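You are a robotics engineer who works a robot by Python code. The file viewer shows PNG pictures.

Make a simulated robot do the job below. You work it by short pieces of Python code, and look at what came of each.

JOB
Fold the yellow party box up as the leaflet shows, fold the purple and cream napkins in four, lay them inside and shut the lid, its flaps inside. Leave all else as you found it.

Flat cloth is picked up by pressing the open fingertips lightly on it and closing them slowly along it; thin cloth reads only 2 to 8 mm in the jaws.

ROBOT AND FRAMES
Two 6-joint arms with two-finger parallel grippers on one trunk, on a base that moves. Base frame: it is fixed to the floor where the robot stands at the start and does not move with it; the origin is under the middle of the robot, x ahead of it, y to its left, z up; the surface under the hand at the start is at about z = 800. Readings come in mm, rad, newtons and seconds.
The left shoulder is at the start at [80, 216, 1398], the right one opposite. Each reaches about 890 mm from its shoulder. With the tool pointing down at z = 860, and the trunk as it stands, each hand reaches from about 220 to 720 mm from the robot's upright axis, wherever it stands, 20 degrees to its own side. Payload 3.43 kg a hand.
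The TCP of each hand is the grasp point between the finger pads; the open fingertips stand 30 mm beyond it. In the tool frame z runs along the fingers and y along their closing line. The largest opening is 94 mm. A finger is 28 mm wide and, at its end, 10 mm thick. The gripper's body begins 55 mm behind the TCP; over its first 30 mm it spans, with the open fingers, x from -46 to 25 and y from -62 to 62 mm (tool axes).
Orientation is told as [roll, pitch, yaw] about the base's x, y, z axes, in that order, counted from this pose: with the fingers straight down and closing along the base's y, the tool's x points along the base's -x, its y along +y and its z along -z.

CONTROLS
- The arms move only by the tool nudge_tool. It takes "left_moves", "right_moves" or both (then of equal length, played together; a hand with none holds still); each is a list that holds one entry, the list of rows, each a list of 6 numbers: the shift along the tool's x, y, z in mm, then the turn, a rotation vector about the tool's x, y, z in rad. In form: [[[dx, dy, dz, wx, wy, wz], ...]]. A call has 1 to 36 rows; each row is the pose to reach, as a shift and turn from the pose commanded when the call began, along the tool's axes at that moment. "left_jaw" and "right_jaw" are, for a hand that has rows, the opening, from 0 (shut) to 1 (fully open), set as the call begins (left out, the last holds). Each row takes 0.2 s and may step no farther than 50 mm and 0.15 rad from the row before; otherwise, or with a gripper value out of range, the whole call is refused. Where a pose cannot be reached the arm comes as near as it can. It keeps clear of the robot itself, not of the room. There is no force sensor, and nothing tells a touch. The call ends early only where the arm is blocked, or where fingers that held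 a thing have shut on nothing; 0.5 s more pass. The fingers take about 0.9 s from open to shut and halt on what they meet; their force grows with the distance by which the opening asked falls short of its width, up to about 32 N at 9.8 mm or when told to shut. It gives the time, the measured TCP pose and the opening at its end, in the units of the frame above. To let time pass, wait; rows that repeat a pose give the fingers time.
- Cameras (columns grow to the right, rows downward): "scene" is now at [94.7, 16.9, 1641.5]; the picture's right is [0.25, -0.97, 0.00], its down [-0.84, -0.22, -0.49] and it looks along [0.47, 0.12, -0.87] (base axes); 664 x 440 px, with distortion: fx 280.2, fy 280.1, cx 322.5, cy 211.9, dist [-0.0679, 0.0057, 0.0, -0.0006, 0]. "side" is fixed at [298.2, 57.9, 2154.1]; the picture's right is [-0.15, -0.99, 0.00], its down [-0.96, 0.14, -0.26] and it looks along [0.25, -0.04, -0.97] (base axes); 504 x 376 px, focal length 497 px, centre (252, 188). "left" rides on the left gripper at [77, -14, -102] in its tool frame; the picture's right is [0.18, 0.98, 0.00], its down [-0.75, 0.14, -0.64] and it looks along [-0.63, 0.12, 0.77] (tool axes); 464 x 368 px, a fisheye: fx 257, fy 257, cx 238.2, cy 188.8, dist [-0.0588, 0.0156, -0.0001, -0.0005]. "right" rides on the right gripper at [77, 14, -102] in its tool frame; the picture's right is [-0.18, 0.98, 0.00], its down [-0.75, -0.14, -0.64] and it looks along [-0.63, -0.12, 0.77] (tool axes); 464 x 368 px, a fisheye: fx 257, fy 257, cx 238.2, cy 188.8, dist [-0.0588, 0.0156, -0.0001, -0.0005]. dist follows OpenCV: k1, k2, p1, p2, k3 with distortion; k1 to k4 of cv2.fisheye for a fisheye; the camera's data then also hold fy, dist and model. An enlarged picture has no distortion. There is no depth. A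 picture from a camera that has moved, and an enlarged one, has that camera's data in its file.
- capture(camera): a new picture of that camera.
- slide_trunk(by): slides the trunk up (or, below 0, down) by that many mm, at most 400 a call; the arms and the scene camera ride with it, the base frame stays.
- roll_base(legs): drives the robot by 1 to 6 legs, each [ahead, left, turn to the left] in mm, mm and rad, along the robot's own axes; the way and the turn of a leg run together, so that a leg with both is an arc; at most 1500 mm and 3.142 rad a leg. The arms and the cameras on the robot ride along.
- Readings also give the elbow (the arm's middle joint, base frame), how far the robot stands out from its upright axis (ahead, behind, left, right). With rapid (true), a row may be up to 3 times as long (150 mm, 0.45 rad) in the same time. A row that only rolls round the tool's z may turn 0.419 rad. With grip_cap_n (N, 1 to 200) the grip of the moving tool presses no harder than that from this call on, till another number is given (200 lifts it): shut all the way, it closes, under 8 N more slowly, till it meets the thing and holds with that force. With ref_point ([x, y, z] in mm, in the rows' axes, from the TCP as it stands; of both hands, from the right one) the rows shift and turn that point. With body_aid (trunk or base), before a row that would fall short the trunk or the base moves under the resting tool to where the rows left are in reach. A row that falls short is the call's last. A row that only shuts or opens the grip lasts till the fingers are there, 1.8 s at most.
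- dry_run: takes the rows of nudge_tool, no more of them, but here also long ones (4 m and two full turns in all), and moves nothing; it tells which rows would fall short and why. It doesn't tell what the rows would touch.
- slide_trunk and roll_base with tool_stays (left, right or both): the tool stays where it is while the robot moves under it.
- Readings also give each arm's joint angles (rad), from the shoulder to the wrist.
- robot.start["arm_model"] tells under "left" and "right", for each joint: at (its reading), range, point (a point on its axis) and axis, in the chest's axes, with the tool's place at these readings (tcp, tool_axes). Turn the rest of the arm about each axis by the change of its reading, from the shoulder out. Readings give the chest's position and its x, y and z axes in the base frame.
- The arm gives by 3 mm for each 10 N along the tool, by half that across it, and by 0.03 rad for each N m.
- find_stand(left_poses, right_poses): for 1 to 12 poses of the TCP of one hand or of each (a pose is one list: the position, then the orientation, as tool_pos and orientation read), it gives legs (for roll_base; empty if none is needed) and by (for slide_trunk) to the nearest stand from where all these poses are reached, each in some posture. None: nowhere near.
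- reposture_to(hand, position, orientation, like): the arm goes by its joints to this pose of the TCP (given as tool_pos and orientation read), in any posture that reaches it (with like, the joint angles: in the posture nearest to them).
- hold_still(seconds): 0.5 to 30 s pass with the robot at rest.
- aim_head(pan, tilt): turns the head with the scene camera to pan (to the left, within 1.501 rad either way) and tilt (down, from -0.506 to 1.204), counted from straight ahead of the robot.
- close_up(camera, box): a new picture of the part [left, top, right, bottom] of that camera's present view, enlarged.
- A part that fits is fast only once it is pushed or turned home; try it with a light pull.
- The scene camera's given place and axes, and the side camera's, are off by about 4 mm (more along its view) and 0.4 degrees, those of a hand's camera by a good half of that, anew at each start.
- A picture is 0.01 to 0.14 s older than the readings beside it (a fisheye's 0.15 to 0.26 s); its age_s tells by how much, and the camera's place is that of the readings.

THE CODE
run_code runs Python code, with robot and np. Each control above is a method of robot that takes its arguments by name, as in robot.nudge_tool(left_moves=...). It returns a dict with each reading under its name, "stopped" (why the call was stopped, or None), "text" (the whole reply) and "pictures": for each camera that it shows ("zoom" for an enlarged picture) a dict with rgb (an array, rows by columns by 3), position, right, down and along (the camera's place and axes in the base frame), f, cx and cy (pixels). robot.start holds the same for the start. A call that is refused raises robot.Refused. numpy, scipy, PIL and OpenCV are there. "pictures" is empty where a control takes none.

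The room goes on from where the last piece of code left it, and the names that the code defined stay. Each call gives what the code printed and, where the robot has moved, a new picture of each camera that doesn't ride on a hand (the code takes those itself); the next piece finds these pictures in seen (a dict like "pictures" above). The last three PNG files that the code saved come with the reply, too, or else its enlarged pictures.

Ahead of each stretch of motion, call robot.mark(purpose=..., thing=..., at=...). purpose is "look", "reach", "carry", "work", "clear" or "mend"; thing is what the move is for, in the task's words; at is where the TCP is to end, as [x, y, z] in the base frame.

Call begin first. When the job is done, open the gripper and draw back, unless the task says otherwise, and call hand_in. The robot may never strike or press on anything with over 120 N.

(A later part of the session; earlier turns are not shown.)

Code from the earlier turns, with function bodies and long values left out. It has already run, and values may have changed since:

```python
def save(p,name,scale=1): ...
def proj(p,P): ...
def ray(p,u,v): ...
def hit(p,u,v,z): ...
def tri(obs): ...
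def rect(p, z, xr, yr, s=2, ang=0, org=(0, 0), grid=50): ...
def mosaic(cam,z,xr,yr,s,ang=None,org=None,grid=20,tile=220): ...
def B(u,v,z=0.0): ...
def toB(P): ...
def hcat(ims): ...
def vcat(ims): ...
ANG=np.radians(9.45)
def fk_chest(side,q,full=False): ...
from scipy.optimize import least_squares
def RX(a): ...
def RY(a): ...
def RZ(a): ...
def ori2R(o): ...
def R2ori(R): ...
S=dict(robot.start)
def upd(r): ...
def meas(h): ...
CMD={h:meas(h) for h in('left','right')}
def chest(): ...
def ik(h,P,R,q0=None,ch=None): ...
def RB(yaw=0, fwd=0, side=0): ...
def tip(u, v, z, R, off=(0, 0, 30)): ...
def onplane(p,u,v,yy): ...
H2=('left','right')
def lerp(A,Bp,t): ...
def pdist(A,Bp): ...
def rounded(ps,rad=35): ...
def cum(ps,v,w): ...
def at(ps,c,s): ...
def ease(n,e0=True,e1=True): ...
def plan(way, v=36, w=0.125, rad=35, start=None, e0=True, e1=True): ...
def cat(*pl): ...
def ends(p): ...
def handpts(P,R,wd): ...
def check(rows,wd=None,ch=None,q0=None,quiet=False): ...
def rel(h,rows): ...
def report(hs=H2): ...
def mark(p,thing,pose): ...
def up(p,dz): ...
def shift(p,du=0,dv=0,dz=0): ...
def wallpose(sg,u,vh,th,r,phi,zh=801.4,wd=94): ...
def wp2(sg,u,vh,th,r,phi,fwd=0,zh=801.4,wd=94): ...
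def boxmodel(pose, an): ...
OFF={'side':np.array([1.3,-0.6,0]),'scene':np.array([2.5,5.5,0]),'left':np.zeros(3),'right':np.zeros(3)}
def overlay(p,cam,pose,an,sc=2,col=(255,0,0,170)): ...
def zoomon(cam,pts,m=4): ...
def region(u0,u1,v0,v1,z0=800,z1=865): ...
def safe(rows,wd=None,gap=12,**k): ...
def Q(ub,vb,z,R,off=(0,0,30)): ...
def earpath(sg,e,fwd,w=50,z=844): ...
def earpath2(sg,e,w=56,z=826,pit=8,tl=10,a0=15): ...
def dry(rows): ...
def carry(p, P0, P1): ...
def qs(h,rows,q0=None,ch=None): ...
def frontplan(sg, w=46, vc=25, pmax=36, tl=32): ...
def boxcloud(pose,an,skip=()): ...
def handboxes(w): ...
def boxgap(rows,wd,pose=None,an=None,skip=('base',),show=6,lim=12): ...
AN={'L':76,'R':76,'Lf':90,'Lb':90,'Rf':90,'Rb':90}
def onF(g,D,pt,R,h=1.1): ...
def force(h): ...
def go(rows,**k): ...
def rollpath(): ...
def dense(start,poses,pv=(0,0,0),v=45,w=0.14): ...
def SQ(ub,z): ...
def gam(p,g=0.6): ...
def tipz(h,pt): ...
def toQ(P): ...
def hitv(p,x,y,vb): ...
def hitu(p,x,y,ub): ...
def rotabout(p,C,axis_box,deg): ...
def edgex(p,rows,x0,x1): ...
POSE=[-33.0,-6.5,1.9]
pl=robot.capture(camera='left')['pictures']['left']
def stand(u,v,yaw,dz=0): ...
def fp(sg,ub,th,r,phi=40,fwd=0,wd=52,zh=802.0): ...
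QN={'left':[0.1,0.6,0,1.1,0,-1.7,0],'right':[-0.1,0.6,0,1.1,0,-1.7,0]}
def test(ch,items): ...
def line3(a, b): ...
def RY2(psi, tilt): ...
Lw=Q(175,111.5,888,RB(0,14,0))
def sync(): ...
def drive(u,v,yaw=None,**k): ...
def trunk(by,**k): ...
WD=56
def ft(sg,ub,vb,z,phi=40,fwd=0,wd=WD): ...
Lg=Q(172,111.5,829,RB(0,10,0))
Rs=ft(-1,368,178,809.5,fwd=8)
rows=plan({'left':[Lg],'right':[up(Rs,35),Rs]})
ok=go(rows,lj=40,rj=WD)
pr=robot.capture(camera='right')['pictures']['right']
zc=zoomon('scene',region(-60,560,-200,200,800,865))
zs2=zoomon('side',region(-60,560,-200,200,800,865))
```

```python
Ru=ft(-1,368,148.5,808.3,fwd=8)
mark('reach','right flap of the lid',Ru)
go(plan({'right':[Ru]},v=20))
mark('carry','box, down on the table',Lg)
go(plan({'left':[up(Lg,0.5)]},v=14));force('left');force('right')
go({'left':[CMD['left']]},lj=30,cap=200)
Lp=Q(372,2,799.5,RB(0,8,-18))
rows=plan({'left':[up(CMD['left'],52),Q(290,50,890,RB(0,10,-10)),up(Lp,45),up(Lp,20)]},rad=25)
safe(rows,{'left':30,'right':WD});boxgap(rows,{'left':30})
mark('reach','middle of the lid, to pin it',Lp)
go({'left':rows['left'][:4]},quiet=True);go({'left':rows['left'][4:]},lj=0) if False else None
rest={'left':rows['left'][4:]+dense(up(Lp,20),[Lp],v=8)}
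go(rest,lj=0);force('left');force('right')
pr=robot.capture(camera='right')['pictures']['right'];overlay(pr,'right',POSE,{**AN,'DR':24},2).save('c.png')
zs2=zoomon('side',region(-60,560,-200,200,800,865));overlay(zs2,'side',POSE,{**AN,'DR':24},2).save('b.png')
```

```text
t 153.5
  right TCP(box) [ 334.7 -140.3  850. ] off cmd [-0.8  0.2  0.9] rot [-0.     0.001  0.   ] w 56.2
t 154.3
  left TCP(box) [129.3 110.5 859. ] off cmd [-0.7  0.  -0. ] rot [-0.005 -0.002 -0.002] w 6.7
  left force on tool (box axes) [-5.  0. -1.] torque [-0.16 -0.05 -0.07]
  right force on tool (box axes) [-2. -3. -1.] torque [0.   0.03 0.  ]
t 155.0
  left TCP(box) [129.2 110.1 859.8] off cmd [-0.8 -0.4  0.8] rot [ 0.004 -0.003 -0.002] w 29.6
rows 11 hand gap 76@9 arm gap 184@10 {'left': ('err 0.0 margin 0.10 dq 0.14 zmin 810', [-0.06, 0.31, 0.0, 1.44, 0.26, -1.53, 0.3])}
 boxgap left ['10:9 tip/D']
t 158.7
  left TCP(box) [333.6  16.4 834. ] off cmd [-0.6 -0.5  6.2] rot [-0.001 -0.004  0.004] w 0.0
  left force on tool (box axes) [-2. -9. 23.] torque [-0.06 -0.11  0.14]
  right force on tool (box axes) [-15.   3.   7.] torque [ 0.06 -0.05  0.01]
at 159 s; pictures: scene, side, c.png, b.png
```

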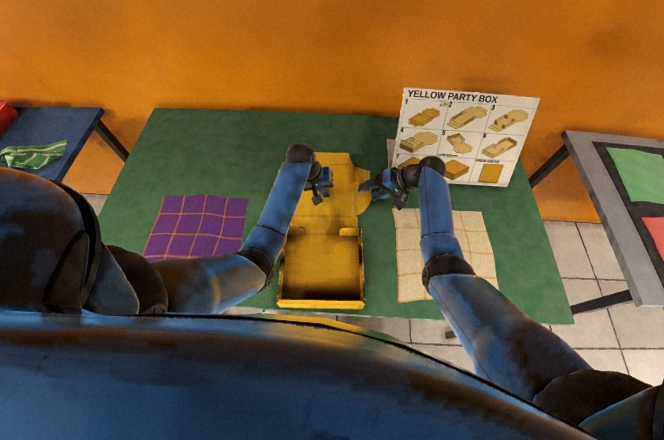

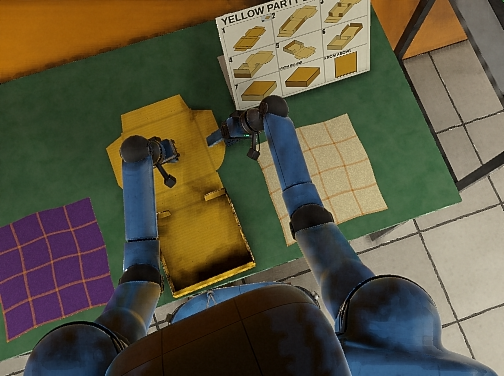

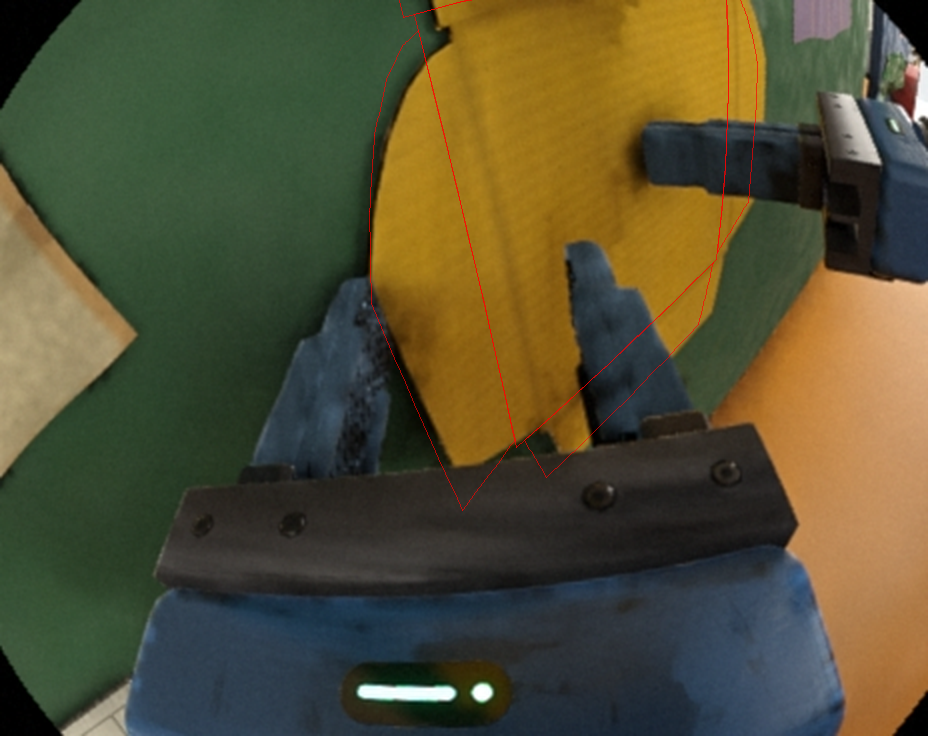

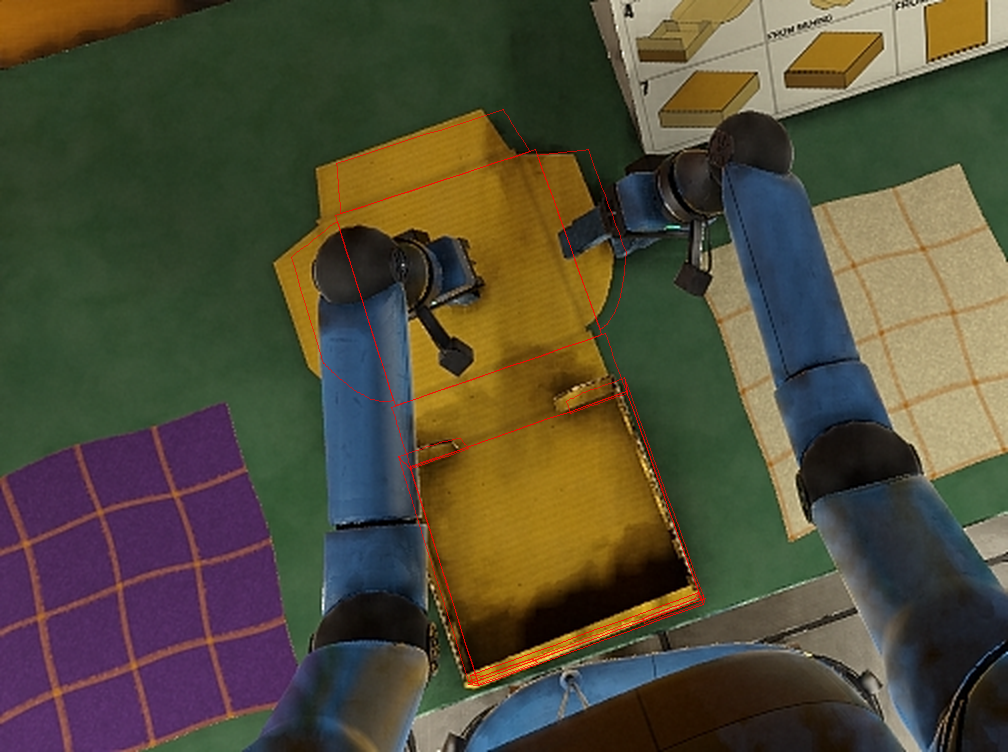

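```python
def fitpose(obs,an,pose0=None,free=()):
    # obs: (pic,cam,panel,corner index,x,y)
    pose0=list(pose0 or POSE)
    def f(x):
        m=boxmodel(x[:3],{**an,**dict(zip(free,x[3:]))});r=[]
        for p,cam,n,i,a,b in obs:
            X=m[n][i]+RZ(np.degrees(ANG))@OFF[cam]+[0,0,1];o,w=ray(p,a,b);d=X-o;r+=list(d-w*(d@w))
        return r
    s=least_squares(f,pose0+[an.get(k,0) for k in free]);print('fit',s.x.round(2),'res',np.linalg.norm(np.reshape(s.fun,(-1,3)),axis=1).round(1));return [round(float(v),2) for v in s.x]
o=[(zs2,'side','DF',2,315/2,168/2),(zs2,'side','DF',1,483/2,110/2),(zs2,'side','DL',6,273/2,264/2),(zs2,'side','DR',6,574/2,154/2),(zs2,'side','F',3,471/2,688/2)]
x=fitpose(o,{**AN,'DR':10});POSE=x[:3]
zr=robot.close_up(camera='right',box=[150,110,240,200])['pictures']['zoom'];overlay(gam(zr),'right',POSE,{**AN,'DR':10},2).save('a.png')
pr=robot.capture(camera='right')['pictures']['right'];overlay(pr,'right',POSE,{**AN,'DR':10},2).save('c.png')
m=meas('right');print([toQ(m[0]+m[1]@np.array([x,-WD/2,30])).round(1) for x in(-14,0,14)])
```

```text
fit [-31.36   0.37   3.28] res [2.  0.9 0.6 1.7 0.5]
[array([ 373.9, -165.5,  811.5]), array([ 360. , -163.9,  809.9]), array([ 346.2, -162.4,  808.4])]
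at 159 s; pictures: a.png, c.png
```

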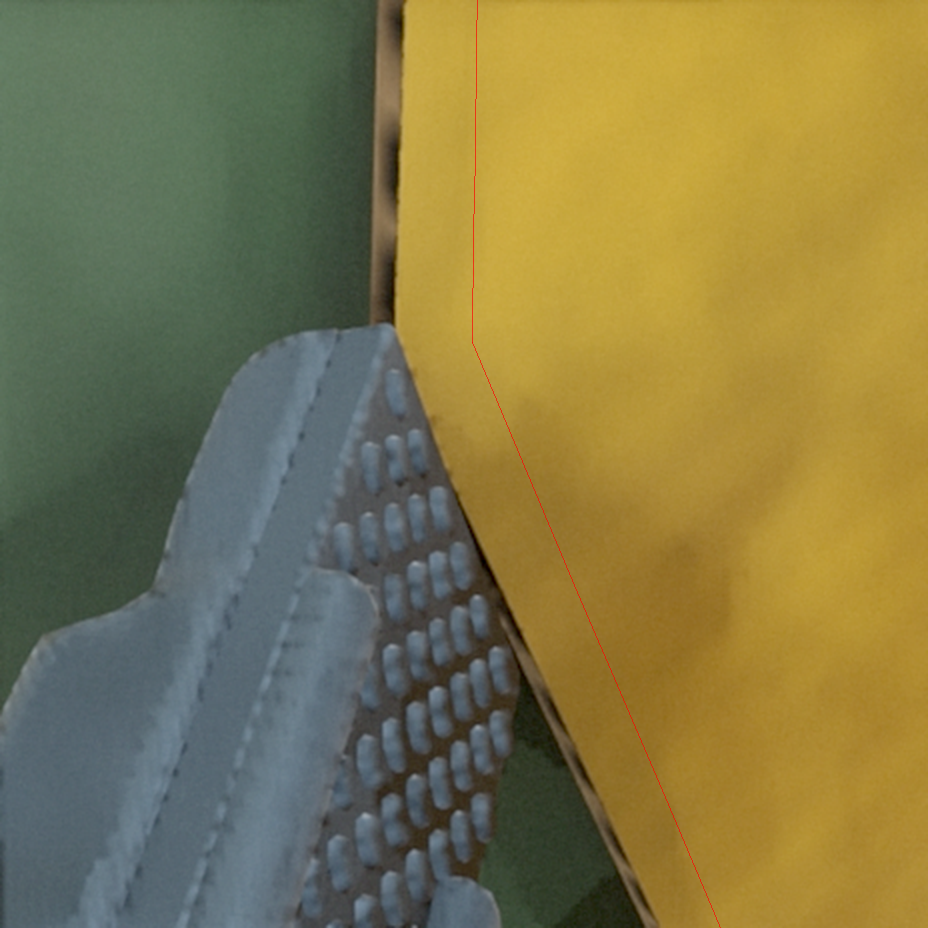

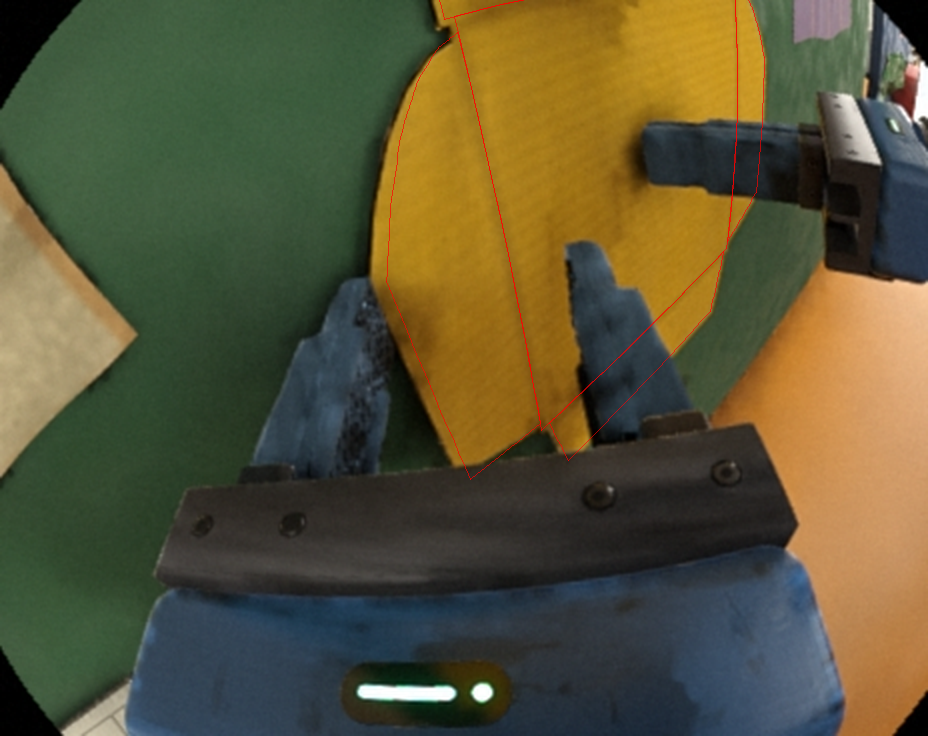

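```python
POSE=[-31.0,0.2,3.25]
Lg=Q(175,111.5,829,RB(0,10,0));Rs=ft(-1,378,176,813,phi=63,fwd=6)
rows=plan({'left':[up(CMD['left'],50),Q(290,60,888,RB(0,12,-10)),up(Lg,58),Lg],'right':[shift(up(CMD['right'],8),0,-14,0),Rs]},rad=22)
safe(rows,{'left':36,'right':WD});boxgap(rows,{'left':36,'right':WD},lim=6)
Ru=ft(-1,378,141,810.5,phi=63,fwd=6)
hp=handpts(*Ru,WD);print('zmin',hp[:,2].min(),'umax',max(toB(x)[0] for x in hp))
m=Ru;print([toQ(m[0]+m[1]@np.array([x,-WD/2-y,30])).round(1) for x in(-14,14) for y in(0,10)])
dry(rows)
```

```text
rows 12 hand gap 83@0 arm gap 186@0 {'left': ('err 0.0 margin 0.10 dq 0.15 zmin 805', [-0.08, -0.26, 0.0, 2.15, -0.05, -1.73, 0.29]), 'right': ('err 16.5 margin 0.18 dq 0.27 zmin 803', [0.02, 0.85, 0.0, 0.22, 1.1, -1.39, -0.55])}
Traceback (most recent call last):
  File "code107", line 4, in <module>
    safe(rows,{'left':36,'right':WD});boxgap(rows,{'left':36,'right':WD},lim=6)
    ~~~~^^^^^^^^^^^^^^^^^^^^^^^^^^^^^
  File "code24", line 10, in safe
    assert all(float(x)<1.5 for x in re.findall(r'err ([\d.]+)',s)),'reach'
           ~~~^^^^^^^^^^^^^^^^^^^^^^^^^^^^^^^^^^^^^^^^^^^^^^^^^^^^^
AssertionError: reach
at 159 s; pictures: none, as the robot has not moved
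```

```python
def fz(sg,ub,vb,z,phi,psi,wd=WD):return Q(ub,sg*vb,z,RZ(sg*psi)@RB(0,0,-sg*phi),(0,sg*wd/2,30))
Rs=fz(-1,366,178,813,62,18);Ru=fz(-1,378,141,809.8,62,18)
rows=plan({'left':[up(CMD['left'],50),Q(290,60,888,RB(0,12,-10)),up(Lg,58),Lg],'right':[shift(up(CMD['right'],8),0,-14,0),Rs]},rad=22)
q=safe(rows,{'left':36,'right':WD});boxgap(rows,{'left':36,'right':WD},lim=6)
print(ik('right',*Ru,q0=q['right']))
hp=handpts(*Ru,WD);print('zmin',hp[:,2].min(),'umax',max(toB(x)[0] for x in hp))
m=Ru;print([toQ(m[0]+m[1]@np.array([x,-WD/2-y,30])).round(1) for x in(-14,14) for y in(0,10)])
dry(rows)
```

```text
rows 12 hand gap 83@0 arm gap 186@0 {'left': ('err 0.0 margin 0.10 dq 0.15 zmin 805', [-0.08, -0.26, 0.0, 2.15, -0.05, -1.73, 0.29]), 'right': ('err 0.0 margin 0.55 dq 0.04 zmin 804', [0.03, 0.6, 0.0, 0.68, 1.11, -1.38, -0.23])}
 boxgap left ['0:4 tip/D']
 boxgap right []
(array([-0.0476858 ,  0.63266373,  0.        ,  0.60357918,  1.13790728,
       -1.29861704, -0.2379491 ]), 2.6697964821404667e-13, 0.5686691762886666)
zmin 800.9705240714106 umax 390.5193863423223
[array([ 391.3, -145.3,  809.8]), array([ 389.9, -149.8,  801. ]), array([ 364.7, -136.7,  809.8]), array([ 363.2, -141.1,  801. ])]
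dry: every row is in reach
at 159 s; pictures: scene, side
```

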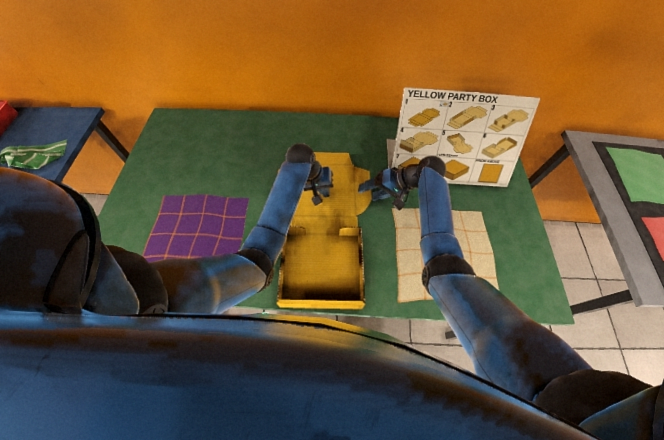

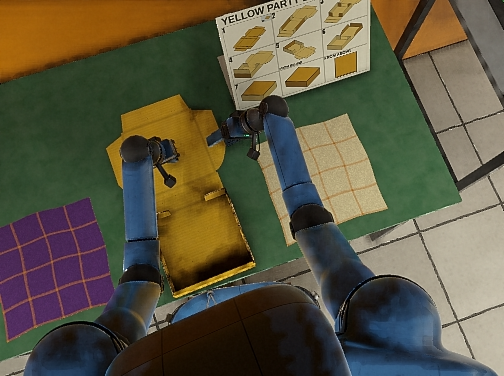

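```python
mark('mend','left wall of the box, to lift it again for the right flap',Lg)
ok=go(rows,lj=36,rj=WD)
def tipup(g,deg):return rotabout(g,Q(0,0,800.3,RB(),(0,0,0))[0],(0,1,0),-deg)
if ok:
    go({'left':[Lg]},lj=0,cap=24)
    Ll=tipup(Lg,7.5)
    mark('carry','box, tipped up to free the right flap',Ll)
    go(plan({'left':[Ll]},v=14))
pr=robot.capture(camera='right')['pictures']['right'];overlay(pr,'right',POSE,AN,2).save('c.png')
```

```text
t 161.5
  left TCP(box) [130.6 121.2 858.7] off cmd [-1.6  0.1  0.2] rot [-0.001 -0.006 -0.   ] w 35.9
  right TCP(box) [ 340.  -169.8  852.2] off cmd [-1.2 -0.1  0.4] rot [0.004 0.002 0.001] w 56.2
t 163.3
  left TCP(box) [131.3 121.1 858.8] off cmd [-0.9 -0.   0.3] rot [-0.001 -0.006  0.001] w 6.5
t 164.4
  left TCP(box) [122.4 120.3 880.7] off cmd [-0.7 -0.4  0.5] rot [-0.002  0.001  0.001] w 6.5
at 164 s; pictures: scene, side, c.png
```

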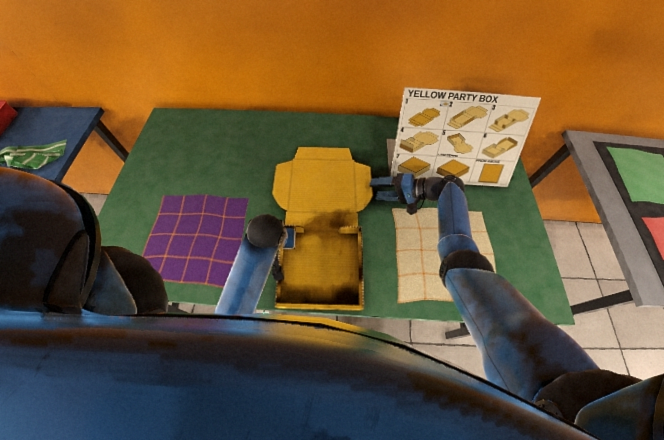

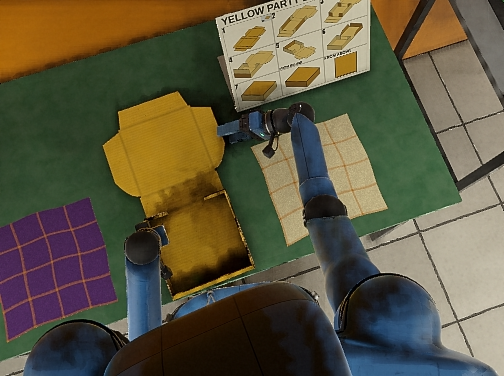

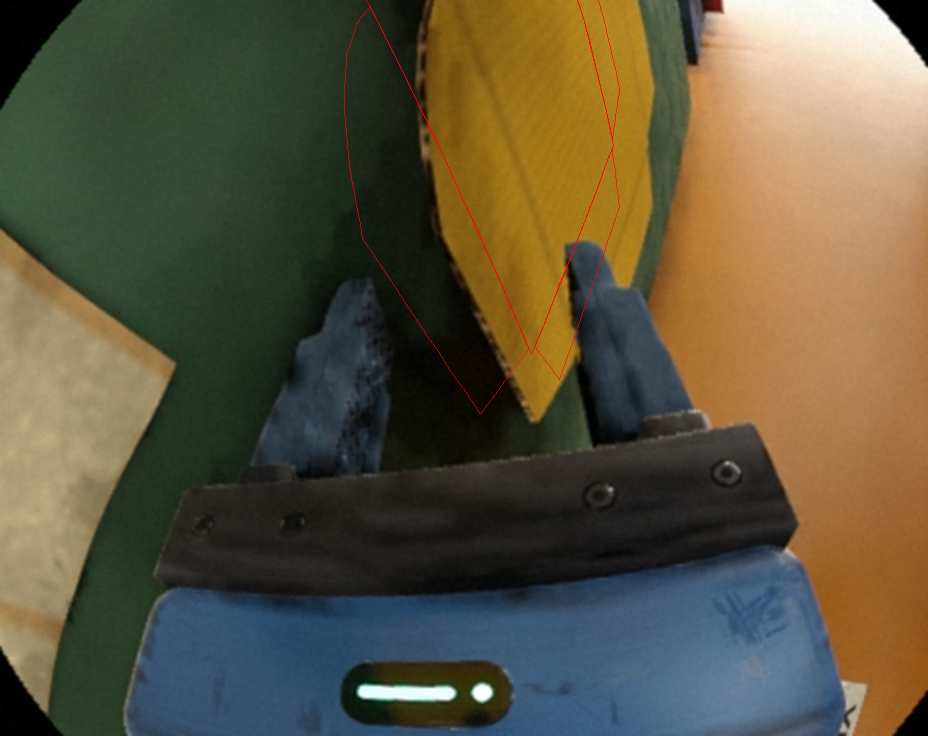

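```python
print(hitv(pr,440/2,236/2,-161.6),hitv(pr,533/2,421/2,-161.6))
mark('reach','right flap of the lid',Ru)
go(plan({'right':[Ru]},v=22))
mark('carry','box, down on the table',Lg)
go(plan({'left':[up(Lg,1.0)]},v=14));force('left');force('right')
pr=robot.capture(camera='right')['pictures']['right'];overlay(pr,'right',POSE,{**AN,'DR':22},2).save('c.png')
```

```text
[ 349.31930144 -161.6         831.83924731] [ 463.12868755 -161.6         831.17967511]
t 165.3
  right TCP(box) [ 350.3 -131.6  849.4] off cmd [-0.7  0.5  0.8] rot [0.002 0.002 0.002] w 56.2
t 166.1
  left TCP(box) [131.1 121.  860.4] off cmd [-1.1 -0.2  0.9] rot [ 0.003 -0.006  0.004] w 6.5
  left force on tool (box axes) [-7. -1.  2.] torque [ 0.07 -0.22  0.12]
  right force on tool (box axes) [-5. -0.  1.] torque [0.14 0.02 0.05]
at 166 s; pictures: scene, side, c.png
```

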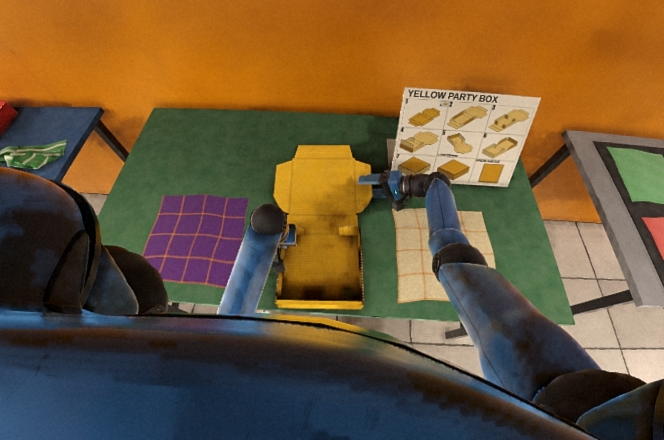

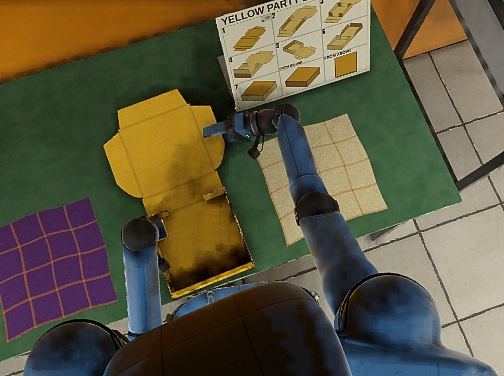

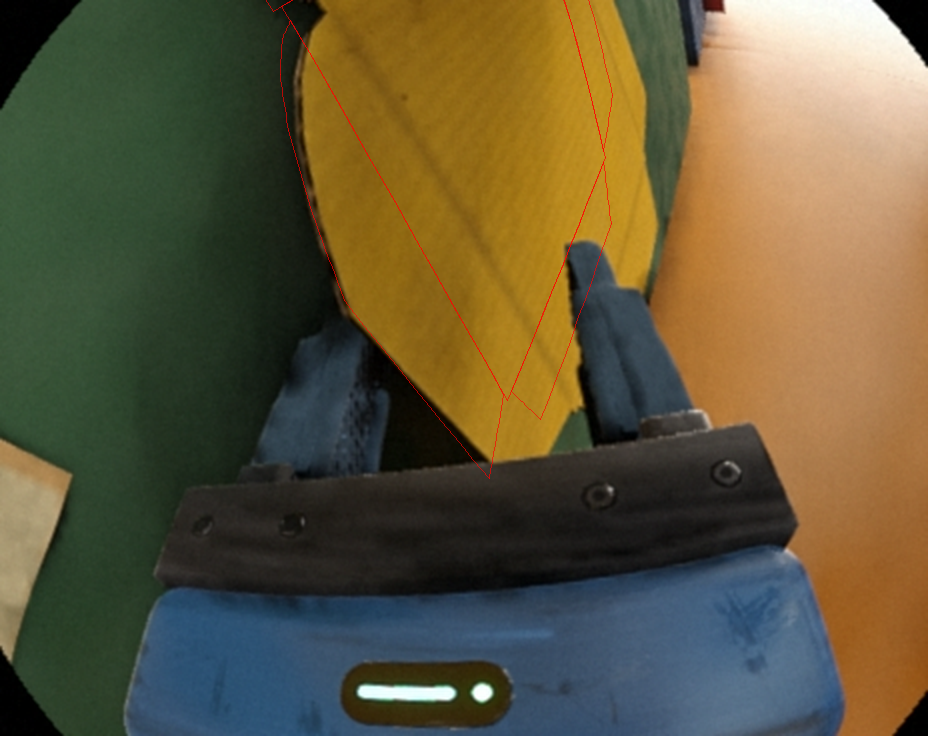

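```python
Lp=Q(372,2,798.5,RB(0,8,-18))
mark('reach','middle of the lid, to pin it',Lp)
go({'left':[CMD['left']]},lj=24,cap=200,quiet=True)
a=plan({'left':[up(CMD['left'],48),Q(235,85,888,RB(0,11,-5))]},rad=20,e1=False)
b=plan({'left':[Q(330,25,880,RB(0,9,-15)),up(Lp,36)]},rad=25,start=ends(a),e0=False,e1=False)
b={'left':b['left']+dense(up(Lp,36),[up(Lp,16),Lp],v=18)}
safe(cat(a,b),{'left':24,'right':WD});boxgap(a,{'left':24},lim=6)
go(a,quiet=True) and go(b,lj=0);force('left');force('right')
pr=robot.capture(camera='right')['pictures']['right'];overlay(pr,'right',POSE,{**AN,'DR':24},2).save('c.png')
zs2=zoomon('side',region(-60,560,-200,200,800,865));overlay(zs2,'side',POSE,{**AN,'DR':24},2).save('b.png')
```

```text
rows 11 hand gap 83@10 arm gap 189@10 {'left': ('err 0.0 margin 0.11 dq 0.16 zmin 790', [-0.02, 0.3, 0.0, 1.39, 0.27, -1.48, 0.27])}
 boxgap left []
t 170.1
  left TCP(box) [335.1  31.4 833.9] off cmd [-0.5 -0.8  7.1] rot [-0.002 -0.009  0.004] w 0.0
  left force on tool (box axes) [ -0. -12.  27.] torque [-0.12 -0.28  0.15]
  right force on tool (box axes) [-15.   1.  -3.] torque [ 0.13 -0.11  0.05]
at 170 s; pictures: scene, side, c.png, b.png
```

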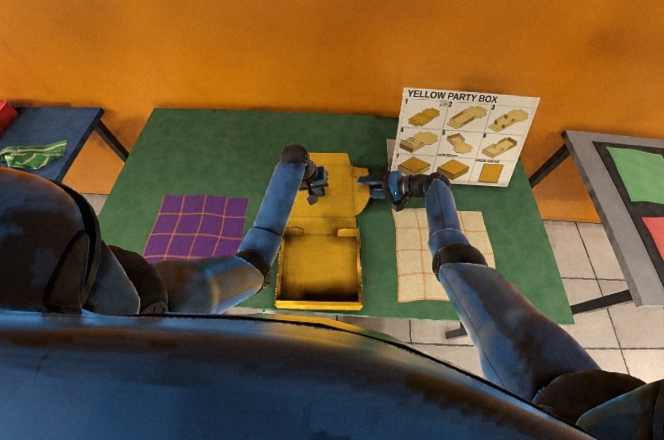

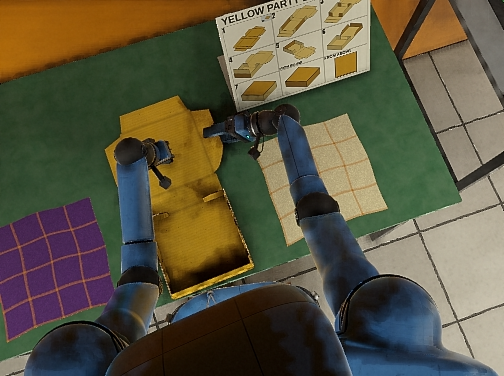

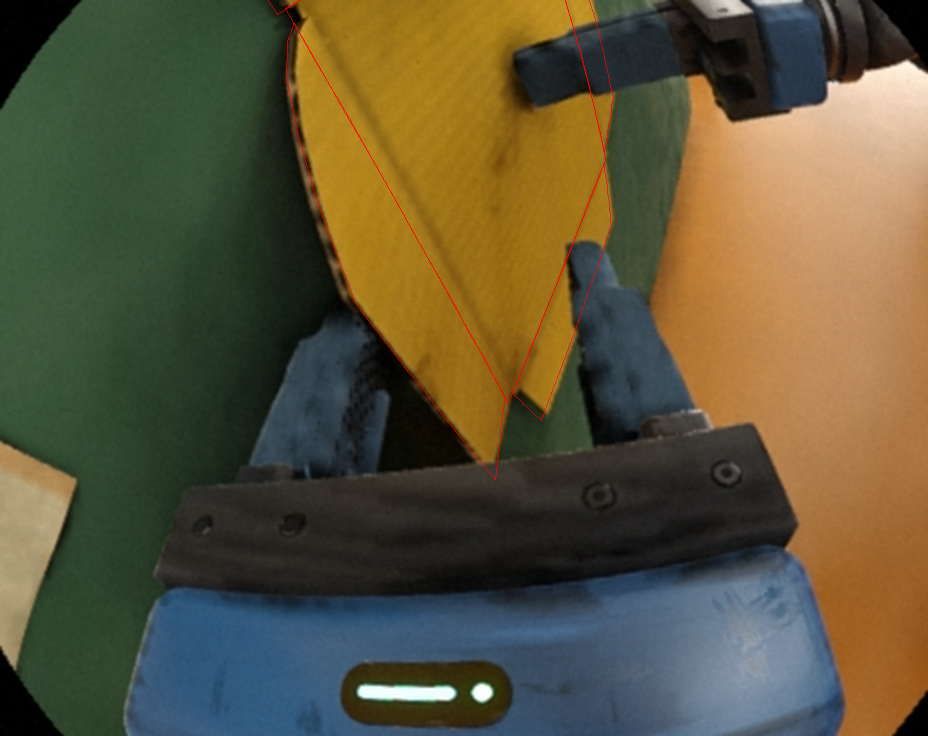

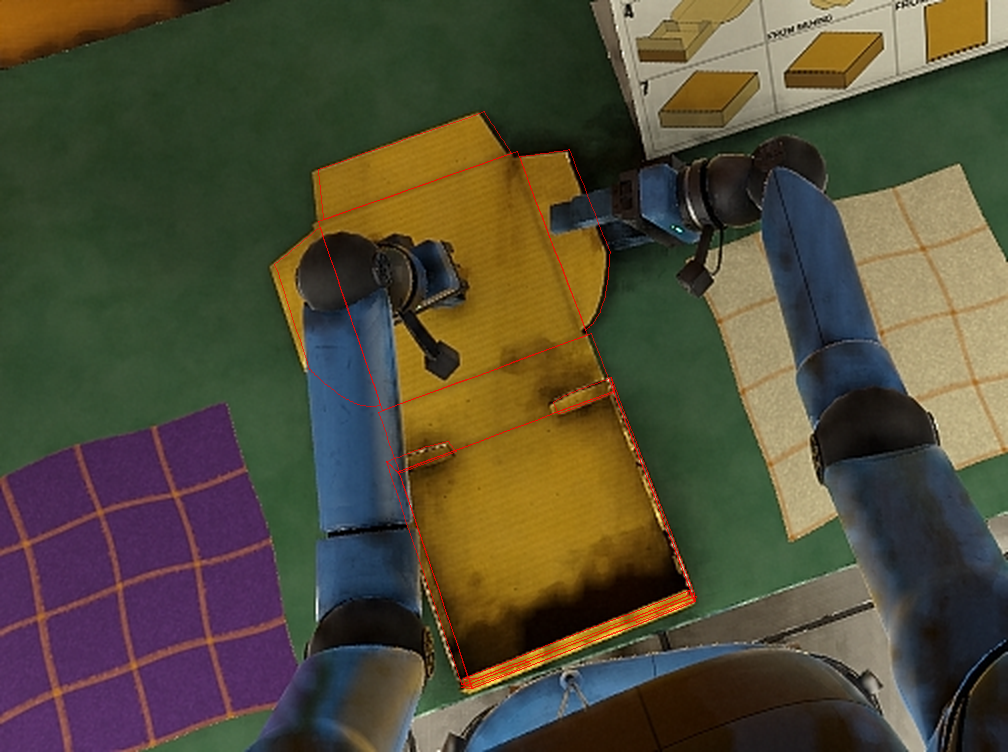

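```python
def fa(sg,ub,th,r,phi,psi,wd=WD):
    t=np.radians(th);return fz(sg,ub,107.3+r*np.cos(t),802+r*np.sin(t),phi,psi,wd)
arc=[fa(-1,378,25,38,57,16),fa(-1,378,42,42,50,13),fa(-1,378,62,44,44,10),fa(-1,378,85,44,40,8),fa(-1,378,110,44,40,8),fa(-1,378,133,45,40,8),fa(-1,378,153,46,40,8),fa(-1,378,166,47,40,8),fa(-1,378,173,47,40,8)]
rows={'right':dense(CMD['right'],arc)}
safe(rows,{'left':0,'right':WD});dry(rows)
mark('work','right flap of the lid',arc[-1])
go(rows);force('right');force('left');print(toQ(meas('right')[0]+meas('right')[1]@np.array([0,-WD/2,30])))
pr=robot.capture(camera='right')['pictures']['right'];overlay(pr,'right',POSE,{**AN,'DR':175},2).save('c.png')
pl=robot.capture(camera='left')['pictures']['left'];overlay(pl,'left',POSE,{**AN,'DR':175},2).save('b.png')
```

```text
rows 9 hand gap 9@6 arm gap 94@6 {'right': ('err 0.0 margin 0.53 dq 0.14 zmin 801', [-0.3, 0.7, 0.0, 0.69, 0.71, -1.29, 0.05])}
Traceback (most recent call last):
  File "code112", line 5, in <module>
    safe(rows,{'left':0,'right':WD});dry(rows)
    ~~~~^^^^^^^^^^^^^^^^^^^^^^^^^^^^
  File "code24", line 8, in safe
    assert float(re.search(r'hand gap (-?\d+)',s).group(1))>=gap,'hands close'
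           ^^^^^^^^^^^^^^^^^^^^^^^^^^^^^^^^^^^^^^^^^^^^^^^^^^^^^
AssertionError: hands close
at 170 s; pictures: none, as the robot has not moved
```

```python
W2=36
arc=[fa(-1,378,25,38,57,16,52),fa(-1,378,42,42,50,13,44),fa(-1,378,62,44,44,10,38)]+[fa(-1,378,th,r,40,8,W2) for th,r in[(85,44),(110,44),(133,45),(153,46),(166,47),(173,47)]]
rows={'right':dense(CMD['right'],arc)}
safe(rows,{'left':0,'right':W2});dry(rows)
mark('work','right flap of the lid',arc[-1])
go(rows,rj=W2);force('right');force('left');print(toQ(meas('right')[0]+meas('right')[1]@np.array([0,-W2/2,30])))
pr=robot.capture(camera='right')['pictures']['right'];overlay(pr,'right',POSE,{**AN,'DR':175},2).save('c.png')
pl=robot.capture(camera='left')['pictures']['left'];overlay(pl,'left',POSE,{**AN,'DR':175},2).save('b.png')
```

```text
rows 9 hand gap 23@6 arm gap 104@6 {'right': ('err 0.0 margin 0.54 dq 0.14 zmin 801', [-0.29, 0.7, 0.0, 0.66, 0.72, -1.28, 0.02])}
dry: every row is in reach
t 172.3
  right TCP(box) [348.2 -45.9 847.8] off cmd [-1.2 -1.5  5.5] rot [-0.002 -0.003  0.003] w 35.5
  right force on tool (box axes) [-7.  2. 23.] torque [-0.08 -0.09  0.1 ]
  left force on tool (box axes) [ 5. -7. 27.] torque [-0.12 -0.18 -0.05]
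[376.83287581 -62.12945728 813.23701045]
at 172 s; pictures: scene, side, c.png, b.png
```

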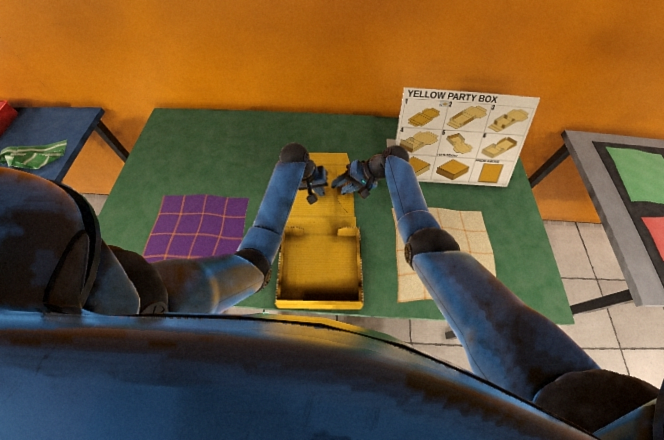

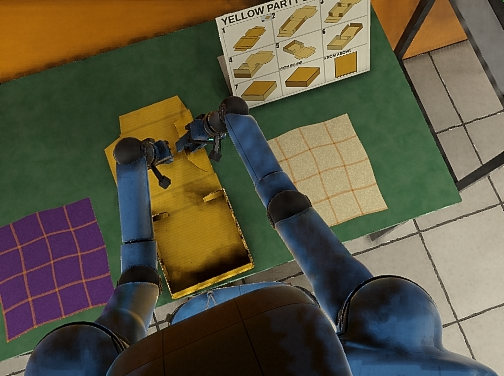

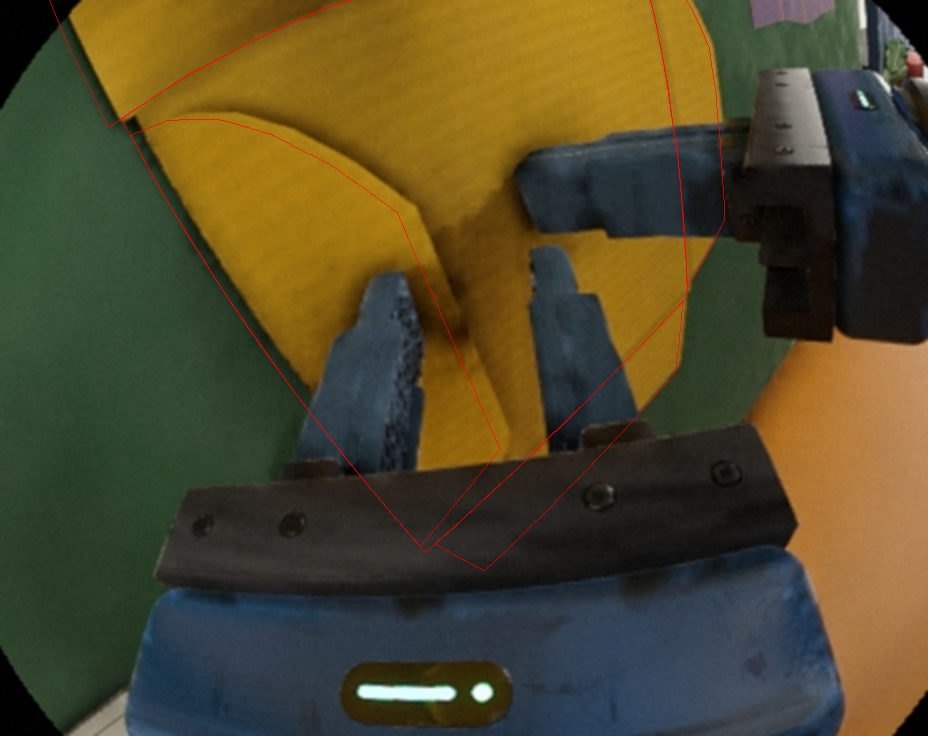

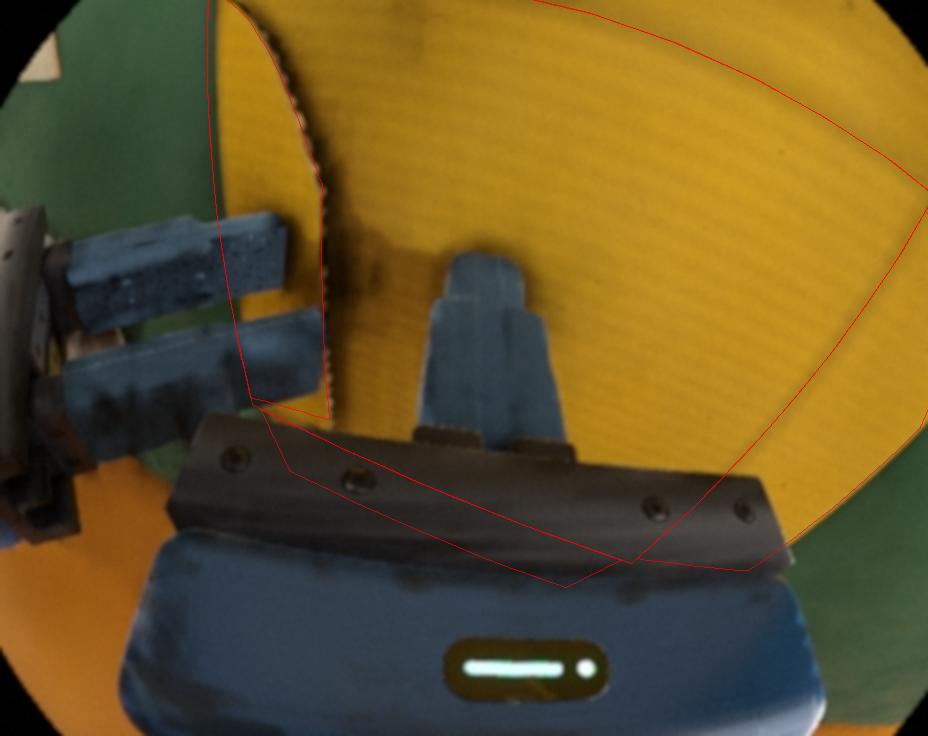

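```python
r=robot.hold_still(seconds=2);upd(r);force('right')
back=[fa(-1,378,th,r_,ph,8,W2) for th,r_,ph in[(160,47,40),(135,46,38),(110,45,33),(85,44,27),(62,44,22)]]
rows={'right':dense(CMD['right'],back)};safe(rows,{'left':0,'right':W2})
mark('clear','right flap of the lid',back[-1])
go(rows)
pr=robot.capture(camera='right')['pictures']['right'];overlay(pr,'right',POSE,{**AN,'DR':80},2).save('c.png')
pl=robot.capture(camera='left')['pictures']['left'];overlay(pl,'left',POSE,{**AN,'DR':80},2).save('b.png')
```

```text
right force on tool (box axes) [-7.  2. 24.] torque [-0.12 -0.08  0.13]
rows 5 hand gap 23@0 arm gap 102@1 {'right': ('err 0.0 margin 0.49 dq 0.11 zmin 812', [-0.28, 0.68, 0.0, 0.91, 0.38, -1.52, 0.19])}
t 175.7
  right TCP(box) [ 351.9 -100.8  877.2] off cmd [-2.2 -0.1  1.8] rot [ 0.    -0.004 -0.002] w 35.7
at 176 s; pictures: scene, side, c.png, b.png
```

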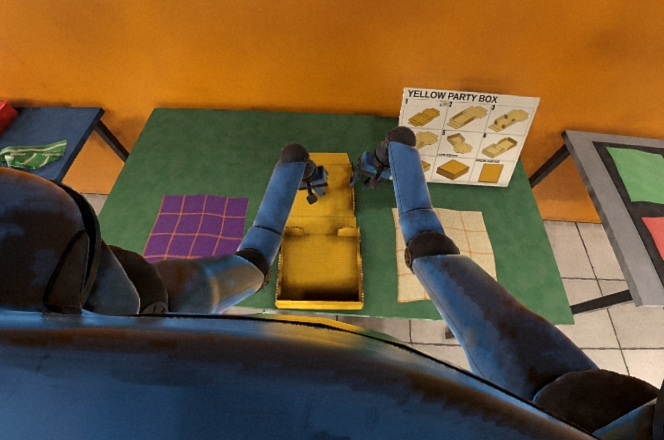

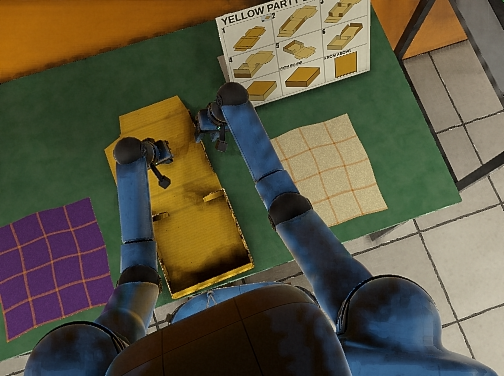

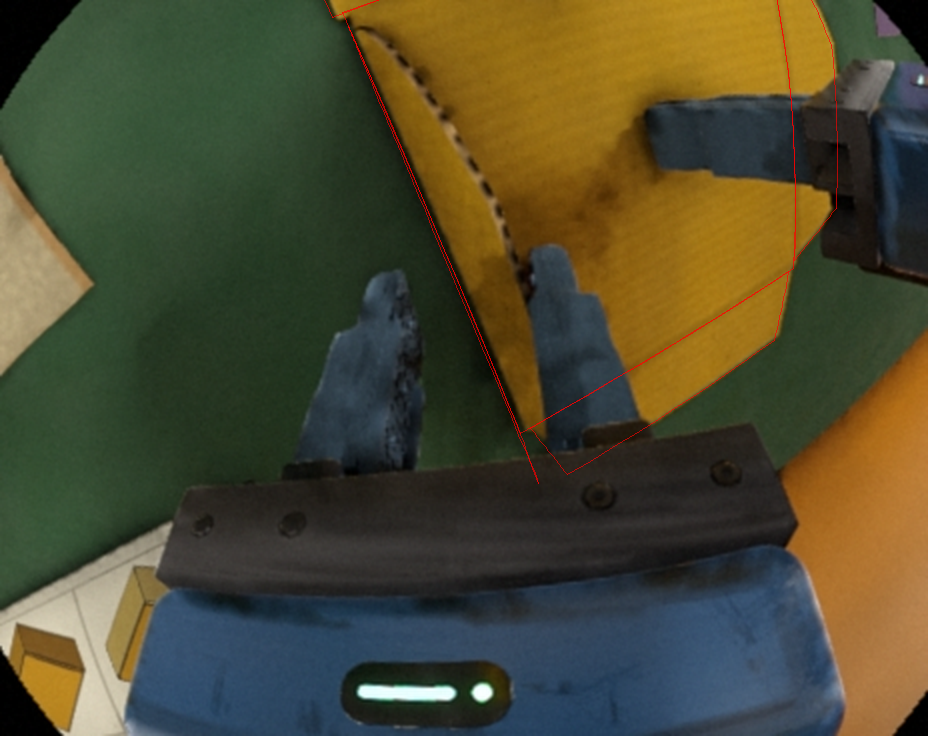

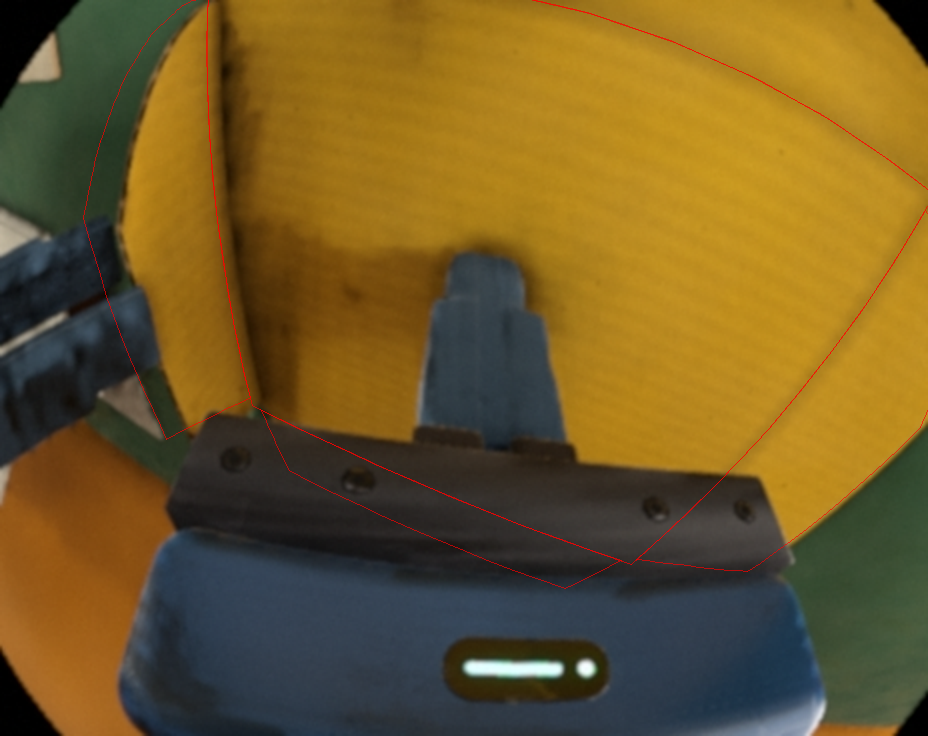

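```python
X,e=tri([(pr,499/2,207/2),(pl,119/2,228/2)]);print(toQ(X),e)
print('crease',toQ(hit(pr,441/2,240/2,802)),toQ(hit(pl,229/2,200/2,802.5)))
m=meas('right');print([toQ(m[0]+m[1]@np.array([x,W2/2,30])).round(1) for x in(-14,14)])
ims=[overlay(pr,'right',POSE,{**AN,'DR':a},2).crop((300,0,700,480)) for a in(105,112)]+[overlay(pl,'left',POSE,{**AN,'DR':a},2).crop((0,0,300,480)) for a in(105,112)]
hcat(ims).save('a.png')
```

```text
[352.73900886 -97.52911665 853.13556729] [1.372418219961033, 1.3724182199609518]
crease [ 379.80475061 -106.98138657  802.        ] [369.24027419 -97.83207937 802.5       ]
[array([394.5, -96.9, 856.2]), array([366.8, -93. , 856.1])]
at 176 s; pictures: a.png
```

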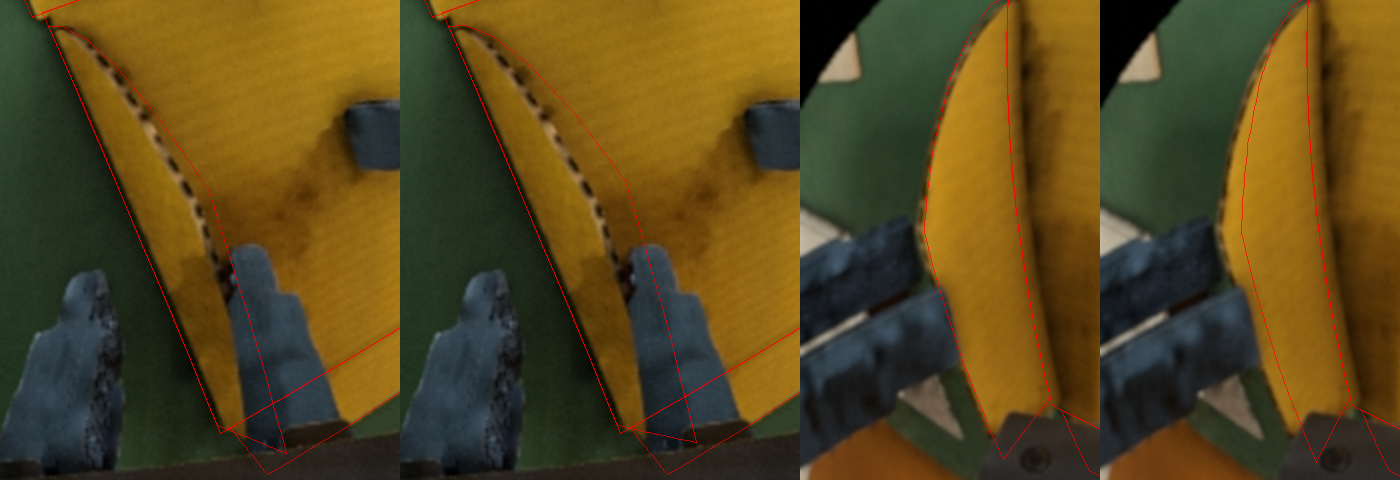

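```python
AN['DR']=100
def toQn(P):
    a=ANG+np.radians(POSE[2]);o=B(POSE[0],POSE[1],0);return (np.atleast_2d(P)-o)@RZ(np.degrees(a))
def fingerpts(p,wd,sg,st=2):
    out=[]
    for (y0,y1),(z0,z1) in(((0,9),(8,29.5)),((-2.2,16),(-55,8))):
        g=np.stack(np.meshgrid(np.linspace(-14,14,15),np.linspace(y0,y1,6),np.arange(z0,z1+.1,1.5)),-1).reshape(-1,3);g[:,1]=sg*(wd/2+g[:,1]);out.append(g)
    return toQn(np.concatenate(out)@p[1].T+p[0])
def ffl(p,wd):
    res=[]
    for sg in(1,-1):
        X=fingerpts(p,wd,sg);du=X[:,0]-496.5;dz=X[:,2]-802;r=np.hypot(du,dz);th=np.degrees(np.arctan2(dz,du));ins=(r<54)&(np.abs(X[:,1])<101.5-11.5*r/54.5)
        if not ins.any():res.append(None);continue
        j=np.argmax(np.where(ins,th*sg,-1e9));res.append((round(th[j]),round(r[j]),round(X[j,1])))
    X=fingerpts(p,wd,1);low=X[(X[:,0]<497)&(np.abs(X[:,1])<162)][:,2]
    return res,'zmin over lid',round(low.min()) if len(low) else None
W3=70
ffp=lambda ub,vb,z,phi=60,psi=38:fz(1,ub,vb,z,phi,psi,W3)
path=[ffp(545,76,809.8),ffp(541,76,817,58),ffp(533,76,825,56),ffp(521,76,828,54),ffp(508,76,830,52),ffp(496,76,834,50),ffp(487,76,837,50),ffp(480,76,836,50)]
q=QN['left']
for p in path:
    q,e,m=ik('left',*p,q0=q);print(ffl(p,W3),round(e,1),round(m,2))
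for nm,p in [('pinch',Q(385,-104.5,822,RB(0,10,-2))),('lift',tipup(Q(385,-104.5,822,RB(0,10,-2)),4.5)),('pin',Q(385,45,800,RB(0,20,20))),('pin',Q(385,45,800,RB(-30,15,15)))]:
    q,e,m=ik('right',*p);print(nm,round(e,1),round(m,2))
```

```text
([(60, 34, 94), None], 'zmin over lid', 826) 0.0 0.57
([(69, 37, 94), None], 'zmin over lid', 832) 0.0 0.69
([(82, 47, 92), None], 'zmin over lid', 833) 0.0 0.81
([(104, 32, 95), None], 'zmin over lid', 828) 0.0 0.92
([(120, 38, 93), None], 'zmin over lid', 824) 0.0 0.94
([(130, 44, 89), None], 'zmin over lid', 828) 0.0 0.9
([(135, 52, 89), None], 'zmin over lid', 831) 0.0 0.88
([(139, 42, 73), None], 'zmin over lid', 830) 0.0 0.87
pinch 0.0 0.59
lift 0.0 0.52
pin 0.0 0.83
pin 0.0 0.67
at 176 s; pictures: none, as the robot has not moved
```

```python
ffp=lambda ub,vb,z,phi=60,psi=33:fz(1,ub,vb,z,phi,psi,W3)
path=[ffp(549,84,809.8),ffp(547,83,818,59),ffp(541,82,825,57),ffp(533,81,830,55),ffp(523,81,832,53),ffp(512,81,833,50),ffp(501,81,835,48),ffp(492,81,837,46),ffp(488,81,837,45)]
q=QN['left']
for p in path:
    q,e,m=ik('left',*p,q0=q);print(ffl(p,W3),round(e,1),round(m,2))
Ls=ffp(530,116,812);print(ik('left',*Ls)[1:],ffl(Ls,W3))
X=fingerpts(Ls,W3,1);print(X[X[:,2].argsort()[:1]], [toQ(Ls[0]+Ls[1]@np.array([x,W3/2,30])).round() for x in(-14,14)])
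```

```text
([(37, 37, 94), None], 'zmin over lid', 835) 1.8 0.18
([(48, 41, 92), None], 'zmin over lid', 842) 0.0 0.42
([(62, 45, 92), None], 'zmin over lid', 845) 0.0 0.61
([(73, 47, 91), None], 'zmin over lid', 842) 0.0 0.74
([(88, 33, 94), None], 'zmin over lid', 832) 0.0 0.84
([(103, 39, 92), None], 'zmin over lid', 827) 0.0 0.87
([(115, 44, 91), None], 'zmin over lid', 829) 0.0 0.83
([(124, 35, 79), None], 'zmin over lid', 831) 0.0 0.8
([(129, 38, 79), None], 'zmin over lid', 831) 0.0 0.78
(2.9457091288467496e-08, 0.5436694814961952) ([None, None], 'zmin over lid', 817)
[[538.81884105 128.12527406 804.70577137]] [array([542., 124., 812.]), array([518., 108., 812.])]
at 176 s; pictures: none, as the robot has not moved
```

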